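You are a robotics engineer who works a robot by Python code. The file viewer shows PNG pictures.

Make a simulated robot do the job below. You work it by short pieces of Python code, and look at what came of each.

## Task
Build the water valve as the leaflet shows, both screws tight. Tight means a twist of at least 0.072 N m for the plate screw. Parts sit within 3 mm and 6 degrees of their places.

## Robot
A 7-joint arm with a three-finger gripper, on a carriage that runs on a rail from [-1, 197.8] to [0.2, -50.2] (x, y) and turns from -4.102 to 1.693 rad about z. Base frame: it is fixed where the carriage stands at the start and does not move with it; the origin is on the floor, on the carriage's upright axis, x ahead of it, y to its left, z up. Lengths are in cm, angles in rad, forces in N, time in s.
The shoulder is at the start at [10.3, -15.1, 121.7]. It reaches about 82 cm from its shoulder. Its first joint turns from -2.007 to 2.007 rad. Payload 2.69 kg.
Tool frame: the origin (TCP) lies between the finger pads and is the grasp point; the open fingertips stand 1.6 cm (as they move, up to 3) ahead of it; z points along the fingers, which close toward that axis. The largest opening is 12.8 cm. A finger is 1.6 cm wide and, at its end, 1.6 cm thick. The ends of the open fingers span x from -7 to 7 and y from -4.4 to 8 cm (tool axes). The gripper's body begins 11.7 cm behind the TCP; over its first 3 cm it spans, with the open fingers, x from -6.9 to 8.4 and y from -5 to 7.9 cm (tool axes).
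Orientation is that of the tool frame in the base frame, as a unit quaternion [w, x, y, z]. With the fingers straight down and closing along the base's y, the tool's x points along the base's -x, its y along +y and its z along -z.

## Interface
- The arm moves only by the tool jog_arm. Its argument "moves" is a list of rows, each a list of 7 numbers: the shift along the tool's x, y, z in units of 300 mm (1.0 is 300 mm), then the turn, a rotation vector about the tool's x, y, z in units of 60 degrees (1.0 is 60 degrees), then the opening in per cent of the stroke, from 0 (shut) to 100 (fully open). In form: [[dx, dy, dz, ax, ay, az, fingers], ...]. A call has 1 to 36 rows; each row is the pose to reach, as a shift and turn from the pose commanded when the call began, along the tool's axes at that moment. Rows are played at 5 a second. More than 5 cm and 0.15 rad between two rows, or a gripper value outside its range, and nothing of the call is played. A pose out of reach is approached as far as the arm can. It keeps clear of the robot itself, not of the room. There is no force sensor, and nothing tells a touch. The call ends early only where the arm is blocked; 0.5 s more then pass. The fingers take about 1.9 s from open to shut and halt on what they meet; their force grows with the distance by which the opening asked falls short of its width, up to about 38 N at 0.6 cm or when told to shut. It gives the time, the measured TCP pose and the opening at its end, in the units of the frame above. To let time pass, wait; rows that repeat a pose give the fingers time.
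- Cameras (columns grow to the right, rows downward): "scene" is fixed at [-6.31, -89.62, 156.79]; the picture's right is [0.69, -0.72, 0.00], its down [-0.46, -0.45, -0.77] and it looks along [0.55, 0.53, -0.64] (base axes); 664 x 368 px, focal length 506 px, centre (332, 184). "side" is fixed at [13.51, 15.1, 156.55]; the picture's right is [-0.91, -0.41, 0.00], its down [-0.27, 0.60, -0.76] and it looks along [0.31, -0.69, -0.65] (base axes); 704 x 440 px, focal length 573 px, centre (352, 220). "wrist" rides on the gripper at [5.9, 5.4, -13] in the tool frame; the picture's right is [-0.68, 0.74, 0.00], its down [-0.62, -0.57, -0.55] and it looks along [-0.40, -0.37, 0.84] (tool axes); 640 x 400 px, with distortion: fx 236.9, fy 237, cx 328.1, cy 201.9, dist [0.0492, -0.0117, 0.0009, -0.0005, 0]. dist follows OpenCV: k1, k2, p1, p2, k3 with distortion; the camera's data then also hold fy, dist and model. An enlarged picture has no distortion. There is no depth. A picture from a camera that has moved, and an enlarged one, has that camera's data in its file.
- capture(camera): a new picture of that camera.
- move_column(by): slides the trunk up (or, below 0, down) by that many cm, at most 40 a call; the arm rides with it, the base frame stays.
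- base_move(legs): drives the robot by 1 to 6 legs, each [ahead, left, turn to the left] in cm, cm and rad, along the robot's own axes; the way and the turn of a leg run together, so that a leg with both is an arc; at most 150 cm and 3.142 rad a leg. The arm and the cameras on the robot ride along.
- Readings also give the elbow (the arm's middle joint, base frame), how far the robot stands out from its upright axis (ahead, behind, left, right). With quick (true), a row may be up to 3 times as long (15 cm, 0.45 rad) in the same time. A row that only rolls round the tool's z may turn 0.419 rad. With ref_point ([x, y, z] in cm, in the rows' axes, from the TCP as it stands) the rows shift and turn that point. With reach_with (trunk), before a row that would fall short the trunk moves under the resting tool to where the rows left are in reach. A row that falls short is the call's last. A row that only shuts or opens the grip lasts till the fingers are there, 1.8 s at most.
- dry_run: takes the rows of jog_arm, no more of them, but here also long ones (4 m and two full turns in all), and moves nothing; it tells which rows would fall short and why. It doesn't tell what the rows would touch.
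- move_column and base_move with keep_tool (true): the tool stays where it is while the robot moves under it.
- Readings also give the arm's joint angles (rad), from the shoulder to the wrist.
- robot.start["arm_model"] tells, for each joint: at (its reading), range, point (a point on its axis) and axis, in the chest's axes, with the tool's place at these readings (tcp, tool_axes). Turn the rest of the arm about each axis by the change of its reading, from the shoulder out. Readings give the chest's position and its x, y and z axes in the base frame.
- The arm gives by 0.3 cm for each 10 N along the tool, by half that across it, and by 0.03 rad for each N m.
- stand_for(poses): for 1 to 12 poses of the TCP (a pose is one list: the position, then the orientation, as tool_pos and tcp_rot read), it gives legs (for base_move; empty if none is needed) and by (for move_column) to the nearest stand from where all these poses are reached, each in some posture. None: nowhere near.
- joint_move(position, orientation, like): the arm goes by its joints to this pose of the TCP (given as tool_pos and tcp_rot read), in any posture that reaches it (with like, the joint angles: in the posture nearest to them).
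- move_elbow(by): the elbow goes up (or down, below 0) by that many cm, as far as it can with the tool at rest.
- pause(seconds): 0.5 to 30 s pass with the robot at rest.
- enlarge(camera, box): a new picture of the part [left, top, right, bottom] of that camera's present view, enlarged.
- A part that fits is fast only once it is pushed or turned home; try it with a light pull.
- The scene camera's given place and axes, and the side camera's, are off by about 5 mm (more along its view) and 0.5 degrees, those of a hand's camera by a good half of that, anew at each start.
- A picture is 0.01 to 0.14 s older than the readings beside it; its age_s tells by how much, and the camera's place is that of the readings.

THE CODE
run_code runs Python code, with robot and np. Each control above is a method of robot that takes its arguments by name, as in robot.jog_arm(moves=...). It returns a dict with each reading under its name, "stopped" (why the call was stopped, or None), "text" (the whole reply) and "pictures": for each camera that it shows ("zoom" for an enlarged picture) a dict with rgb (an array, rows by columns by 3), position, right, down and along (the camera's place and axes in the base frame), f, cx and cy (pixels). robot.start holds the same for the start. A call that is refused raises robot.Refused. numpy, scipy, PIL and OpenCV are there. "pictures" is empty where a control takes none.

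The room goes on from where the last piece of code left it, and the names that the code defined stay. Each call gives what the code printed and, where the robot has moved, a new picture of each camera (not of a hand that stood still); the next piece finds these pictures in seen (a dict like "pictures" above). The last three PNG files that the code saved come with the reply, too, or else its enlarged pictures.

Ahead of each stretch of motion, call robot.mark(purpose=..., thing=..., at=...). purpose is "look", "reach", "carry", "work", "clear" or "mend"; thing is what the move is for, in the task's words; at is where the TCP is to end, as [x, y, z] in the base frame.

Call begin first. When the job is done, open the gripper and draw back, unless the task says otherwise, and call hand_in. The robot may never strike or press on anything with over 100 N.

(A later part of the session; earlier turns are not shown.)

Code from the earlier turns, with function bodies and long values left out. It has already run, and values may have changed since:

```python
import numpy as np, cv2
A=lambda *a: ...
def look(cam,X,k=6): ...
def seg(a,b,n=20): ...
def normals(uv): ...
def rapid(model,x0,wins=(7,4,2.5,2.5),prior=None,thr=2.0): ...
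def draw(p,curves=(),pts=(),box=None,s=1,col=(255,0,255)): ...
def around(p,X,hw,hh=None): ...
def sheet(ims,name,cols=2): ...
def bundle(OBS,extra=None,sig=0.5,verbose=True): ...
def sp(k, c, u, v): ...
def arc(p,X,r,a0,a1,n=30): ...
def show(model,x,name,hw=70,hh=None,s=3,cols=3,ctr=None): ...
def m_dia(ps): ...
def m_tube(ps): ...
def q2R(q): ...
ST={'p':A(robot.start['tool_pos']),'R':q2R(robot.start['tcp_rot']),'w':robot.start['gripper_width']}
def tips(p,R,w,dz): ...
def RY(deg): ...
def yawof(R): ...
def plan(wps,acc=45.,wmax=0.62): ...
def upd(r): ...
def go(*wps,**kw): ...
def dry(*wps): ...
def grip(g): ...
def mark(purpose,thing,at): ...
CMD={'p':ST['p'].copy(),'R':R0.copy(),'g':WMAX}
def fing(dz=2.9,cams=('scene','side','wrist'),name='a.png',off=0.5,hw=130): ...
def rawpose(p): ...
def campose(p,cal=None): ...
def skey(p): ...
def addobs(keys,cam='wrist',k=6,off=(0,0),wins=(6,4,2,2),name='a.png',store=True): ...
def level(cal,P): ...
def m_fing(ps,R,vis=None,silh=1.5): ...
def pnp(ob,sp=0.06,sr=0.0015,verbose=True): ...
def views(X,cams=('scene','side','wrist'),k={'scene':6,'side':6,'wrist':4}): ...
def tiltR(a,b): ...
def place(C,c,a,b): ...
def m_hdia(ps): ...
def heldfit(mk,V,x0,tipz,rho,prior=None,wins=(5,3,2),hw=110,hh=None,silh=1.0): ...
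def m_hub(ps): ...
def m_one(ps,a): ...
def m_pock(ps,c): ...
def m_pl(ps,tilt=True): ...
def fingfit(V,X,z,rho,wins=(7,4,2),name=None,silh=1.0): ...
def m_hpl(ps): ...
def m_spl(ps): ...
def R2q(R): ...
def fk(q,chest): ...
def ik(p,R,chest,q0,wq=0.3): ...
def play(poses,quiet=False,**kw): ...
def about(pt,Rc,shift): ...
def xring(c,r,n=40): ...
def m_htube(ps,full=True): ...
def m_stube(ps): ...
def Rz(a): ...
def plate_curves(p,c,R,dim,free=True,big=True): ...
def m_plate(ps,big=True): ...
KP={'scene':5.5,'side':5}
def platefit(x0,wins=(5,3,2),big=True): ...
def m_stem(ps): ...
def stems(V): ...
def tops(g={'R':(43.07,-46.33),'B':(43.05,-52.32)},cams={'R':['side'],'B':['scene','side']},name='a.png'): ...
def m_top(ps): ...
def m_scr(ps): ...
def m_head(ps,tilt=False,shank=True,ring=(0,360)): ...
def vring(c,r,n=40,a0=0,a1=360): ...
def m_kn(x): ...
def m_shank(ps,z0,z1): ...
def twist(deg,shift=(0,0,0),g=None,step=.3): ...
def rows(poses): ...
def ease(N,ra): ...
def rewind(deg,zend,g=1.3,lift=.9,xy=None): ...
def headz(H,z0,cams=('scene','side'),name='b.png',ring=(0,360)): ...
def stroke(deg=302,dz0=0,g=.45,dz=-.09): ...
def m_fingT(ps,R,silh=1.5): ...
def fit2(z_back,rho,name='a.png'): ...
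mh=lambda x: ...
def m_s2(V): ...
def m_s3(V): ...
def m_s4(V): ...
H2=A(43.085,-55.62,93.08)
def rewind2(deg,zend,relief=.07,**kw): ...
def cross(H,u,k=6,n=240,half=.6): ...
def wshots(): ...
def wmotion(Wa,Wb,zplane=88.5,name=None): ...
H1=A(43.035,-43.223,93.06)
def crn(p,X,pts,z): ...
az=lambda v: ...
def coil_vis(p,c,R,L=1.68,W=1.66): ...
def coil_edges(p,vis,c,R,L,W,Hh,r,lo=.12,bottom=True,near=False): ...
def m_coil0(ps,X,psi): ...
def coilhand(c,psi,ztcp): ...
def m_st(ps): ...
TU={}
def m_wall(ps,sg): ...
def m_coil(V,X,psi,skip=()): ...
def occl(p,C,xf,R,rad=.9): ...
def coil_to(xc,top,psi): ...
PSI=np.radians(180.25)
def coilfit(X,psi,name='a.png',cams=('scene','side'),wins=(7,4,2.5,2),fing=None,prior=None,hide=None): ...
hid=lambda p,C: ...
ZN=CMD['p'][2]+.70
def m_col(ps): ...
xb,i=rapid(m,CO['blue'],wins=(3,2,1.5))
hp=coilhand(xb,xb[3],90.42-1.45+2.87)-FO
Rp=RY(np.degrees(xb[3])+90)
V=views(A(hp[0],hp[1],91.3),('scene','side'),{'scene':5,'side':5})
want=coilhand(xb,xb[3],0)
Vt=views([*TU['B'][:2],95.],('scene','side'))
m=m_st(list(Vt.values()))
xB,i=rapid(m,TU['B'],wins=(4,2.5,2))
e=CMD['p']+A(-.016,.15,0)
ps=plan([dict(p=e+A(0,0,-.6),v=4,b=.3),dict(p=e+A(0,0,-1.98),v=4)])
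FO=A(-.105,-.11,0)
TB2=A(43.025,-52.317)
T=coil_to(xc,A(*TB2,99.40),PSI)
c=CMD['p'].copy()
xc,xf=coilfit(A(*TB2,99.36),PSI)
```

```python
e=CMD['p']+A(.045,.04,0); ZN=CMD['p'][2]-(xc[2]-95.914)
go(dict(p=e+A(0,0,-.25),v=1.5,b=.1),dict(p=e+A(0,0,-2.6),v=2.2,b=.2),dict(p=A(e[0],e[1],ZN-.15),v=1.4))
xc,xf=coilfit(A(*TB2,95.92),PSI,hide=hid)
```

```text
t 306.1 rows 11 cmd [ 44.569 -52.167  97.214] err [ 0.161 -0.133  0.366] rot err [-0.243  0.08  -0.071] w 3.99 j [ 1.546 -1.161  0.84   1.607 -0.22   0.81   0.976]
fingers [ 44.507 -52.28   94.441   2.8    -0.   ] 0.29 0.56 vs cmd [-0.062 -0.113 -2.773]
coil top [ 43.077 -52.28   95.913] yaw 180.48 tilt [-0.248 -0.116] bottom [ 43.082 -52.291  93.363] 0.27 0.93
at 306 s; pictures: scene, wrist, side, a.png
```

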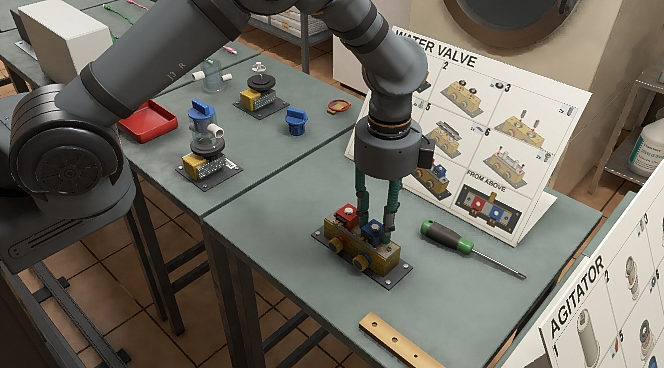

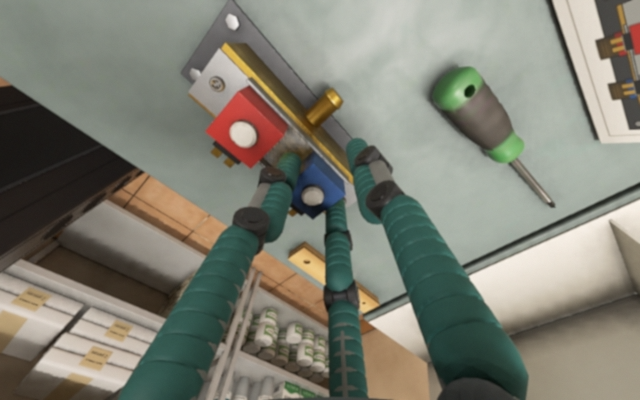

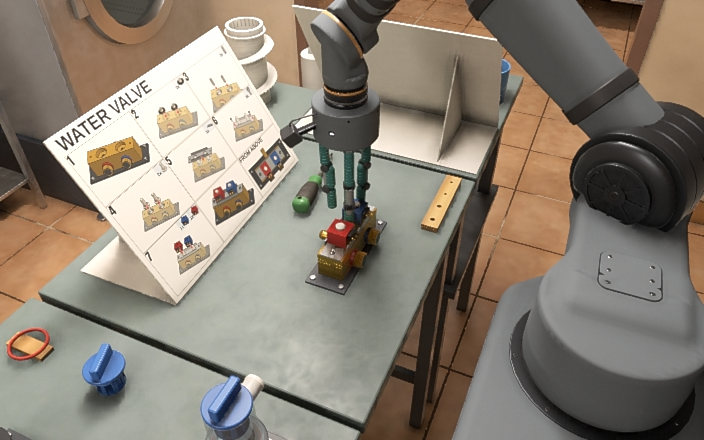

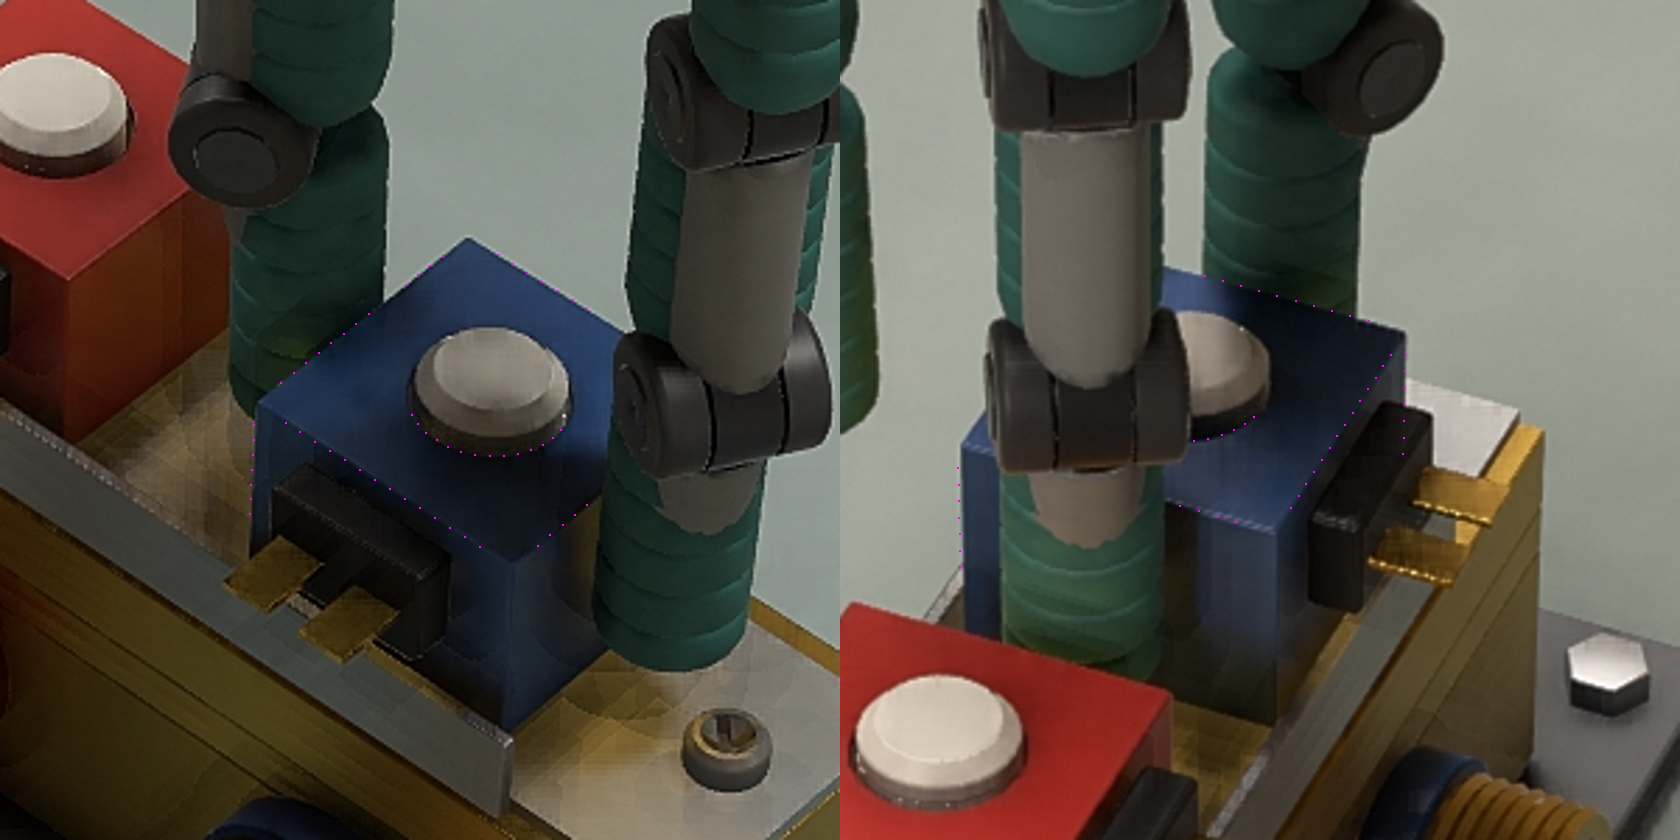

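```python
e=CMD['p'].copy(); mark('work','blue coil',e)
Rr=CMD['R']; zs=[ZN-.45,ZN-.85,ZN-1.0,ZN-.7,ZN-.25,ZN-.05]
play([(A(e[0]-.03,e[1]-.02,z),Rr,3.55) for z in zs],quiet=True)
e=CMD['p'].copy(); end=A(42.5,-51.,113.)
mark('clear','blue coil',end)
ps=[(e,Rr,4.9)]; play(ps,quiet=True)
go(dict(p=e+A(0,0,4.),g=4.9,v=7,b=1.),dict(p=end,g=12.8,v=10))
print(ST['w'],ST['p'])
```

```text
t 311.1 rows 11 cmd [ 42.5 -51.  113. ] err [ 0.1  -0.03  0.14] rot err [-0.162 -0.001 -0.071] w 12.77 j [ 1.501 -1.115  0.463  1.588 -0.36   1.283  0.824]
12.77 [ 42.6  -51.03 113.14]
at 311 s; pictures: scene, wrist, side
```

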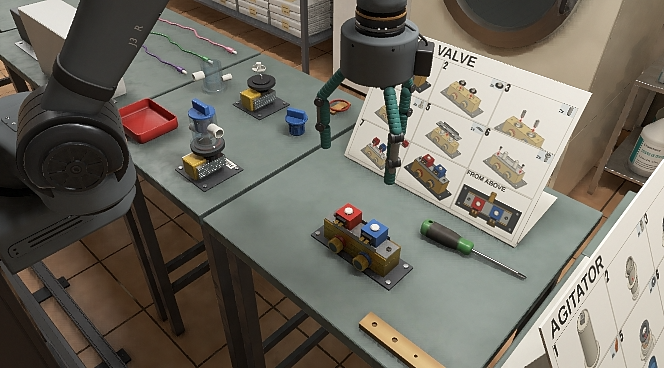

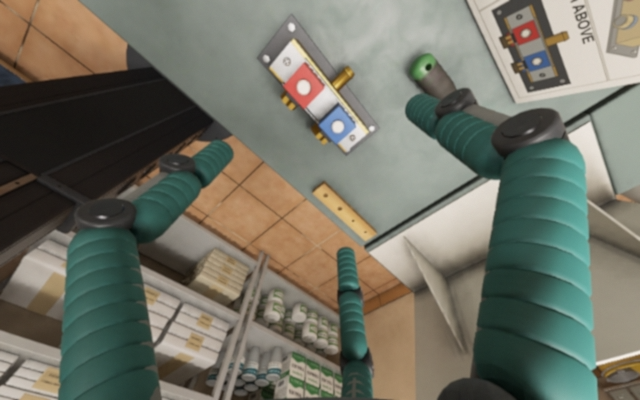

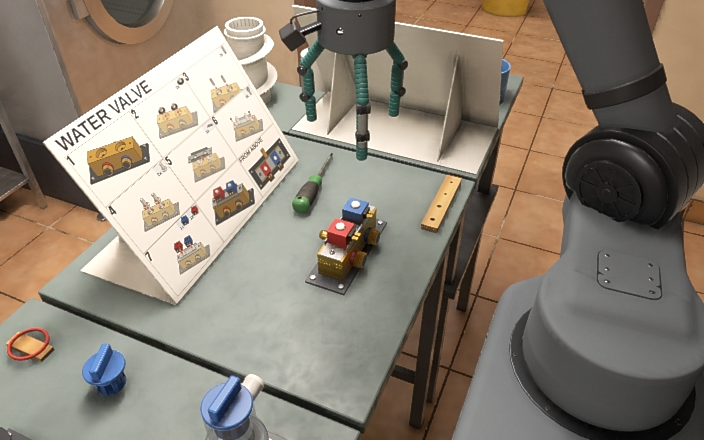

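```python
for k,g in (('red',(43.0,-46.38,95.914)),('blue',(43.07,-52.29,95.914))):
    V=views(A(*g)-A(0,0,.9),('scene','side')); m0=m_coil(V,A(*g),PSI); x0=[*g,PSI,0,0]
    keep=[~hid(p,C) for p,C,_ in m0(x0)]
    rs=[[r for r in np.split(np.where(k_)[0],np.where(np.diff(np.where(k_)[0])>1)[0]+1) if len(r)>=3] for k_ in keep]
    m=lambda x:[(p,C[r],0) for (p,C,_),rr in zip(m0(x),rs) for r in rr]
    x,i=rapid(m,x0,wins=(5,3,2)); print(k,x[:3],np.degrees(x[3:]),i['med'],i['inl'])
y=headz(H1,93.03,name='c.png'); y=headz(H2,93.03,cams=('scene',),name='c.png')
X=A(43.04,-49.4,93.3); Vq=views(X,('scene','side'),KP); pw=look('wrist',X,3.5)
lf=robot.enlarge(camera='wrist',box=[470,0,610,105])['pictures']['zoom']
sheet([draw(Vq[c],box=around(Vq[c],X,260,175),s=1.8) for c in Vq]+[draw(pw,s=1.45),draw(lf,s=1.4)],'a.png',2)
```

```text
red [ 43.018 -46.354  95.915] [180.494  -0.146   0.183] 0.21 0.98
blue [ 43.03  -52.303  95.912] [180.597  -0.087   0.14 ] 0.19 0.99
head underside [ 43.029 -43.22   93.037] 0.24 0.75
head underside [ 43.085 -55.62   93.04 ] 0.09 0.92
at 311 s; pictures: c.png, a.png
```

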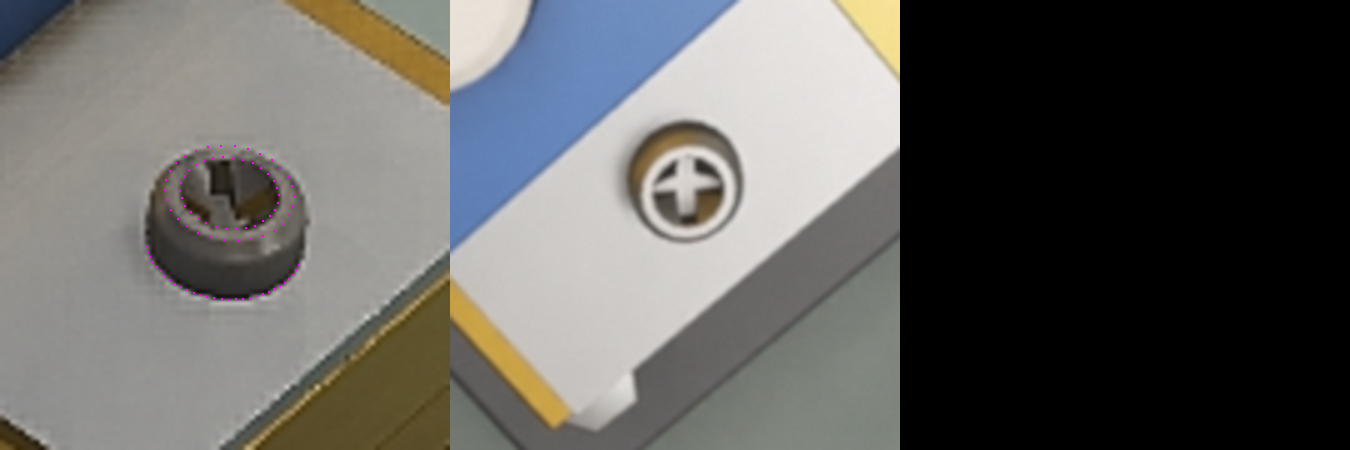

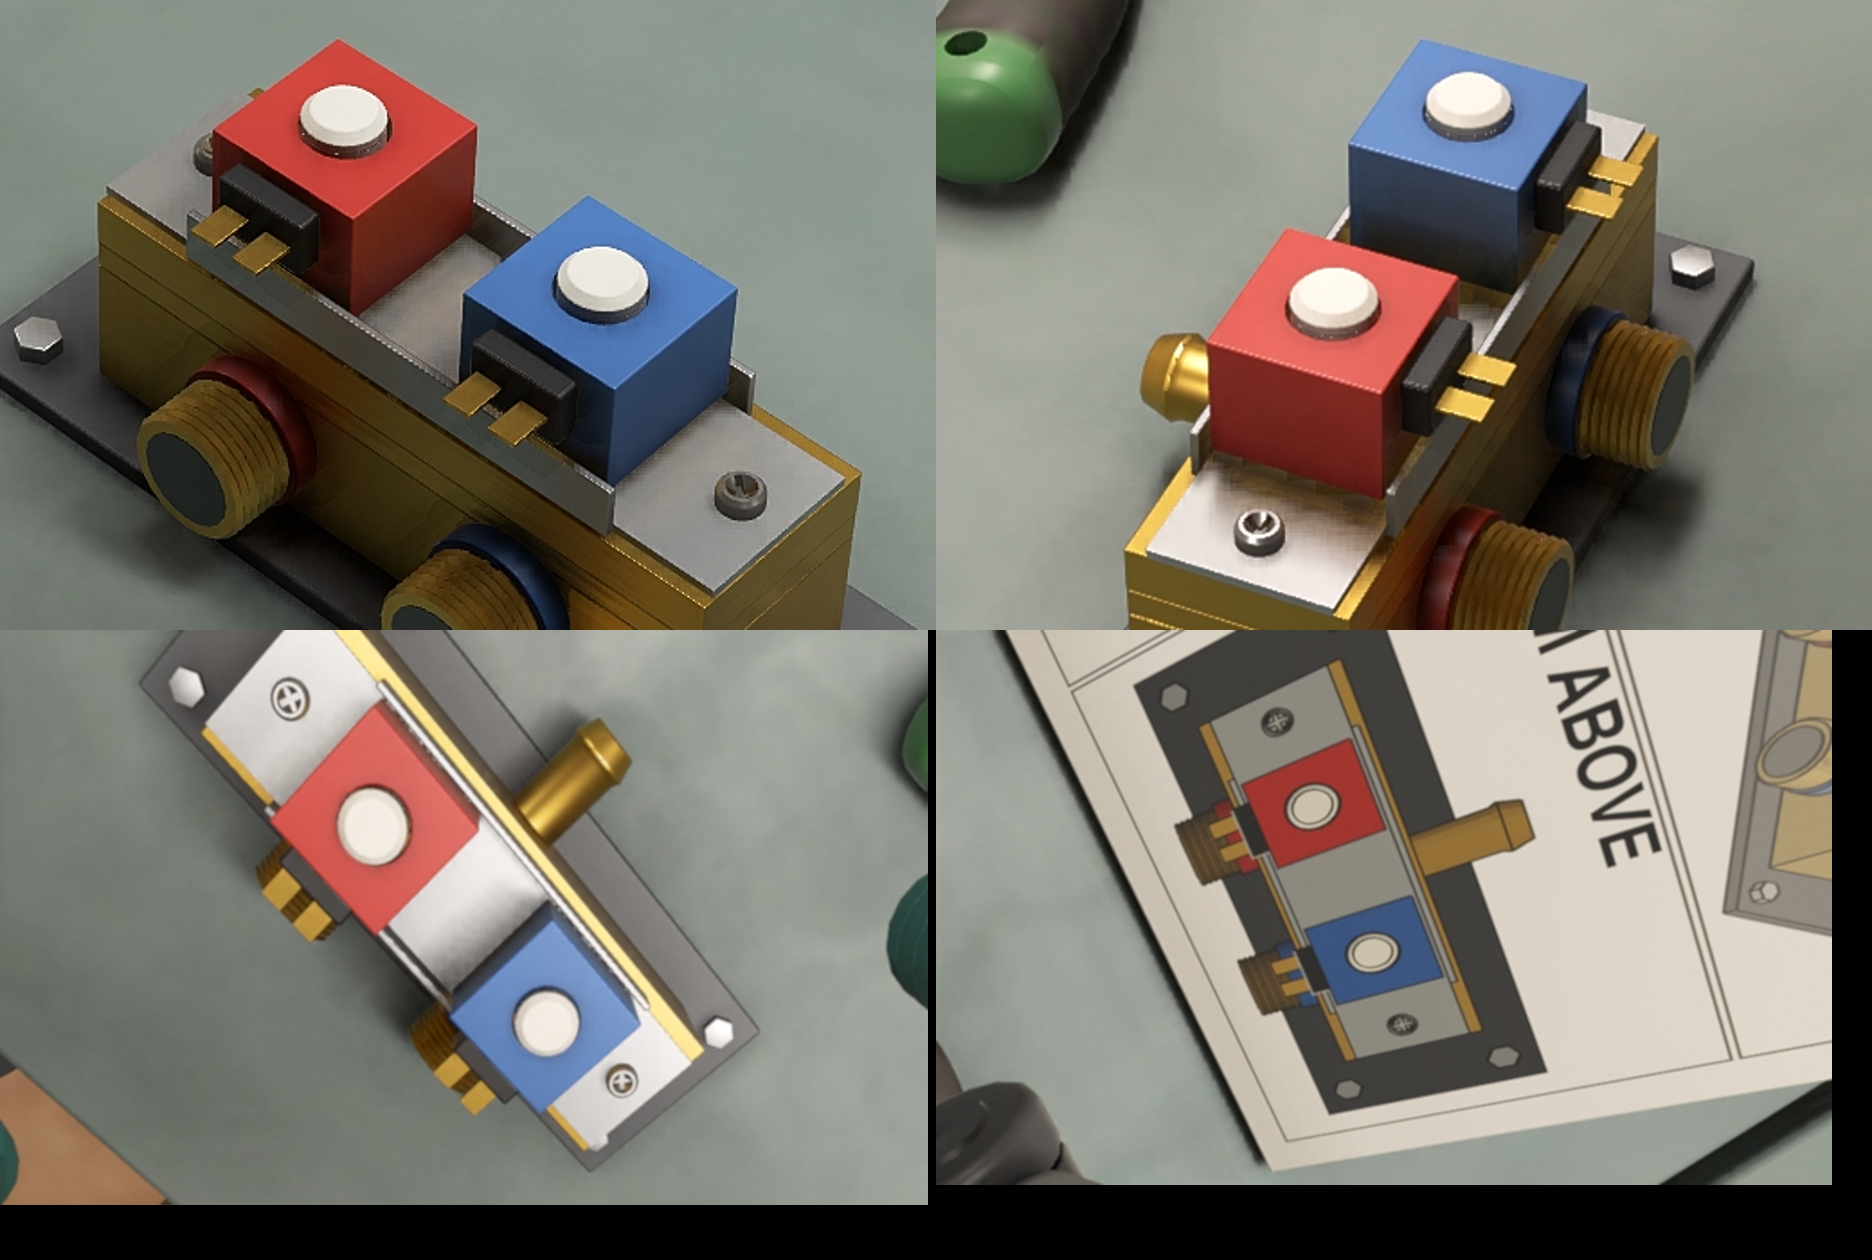

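Request:
hand_in()

```text
Handed in.
```

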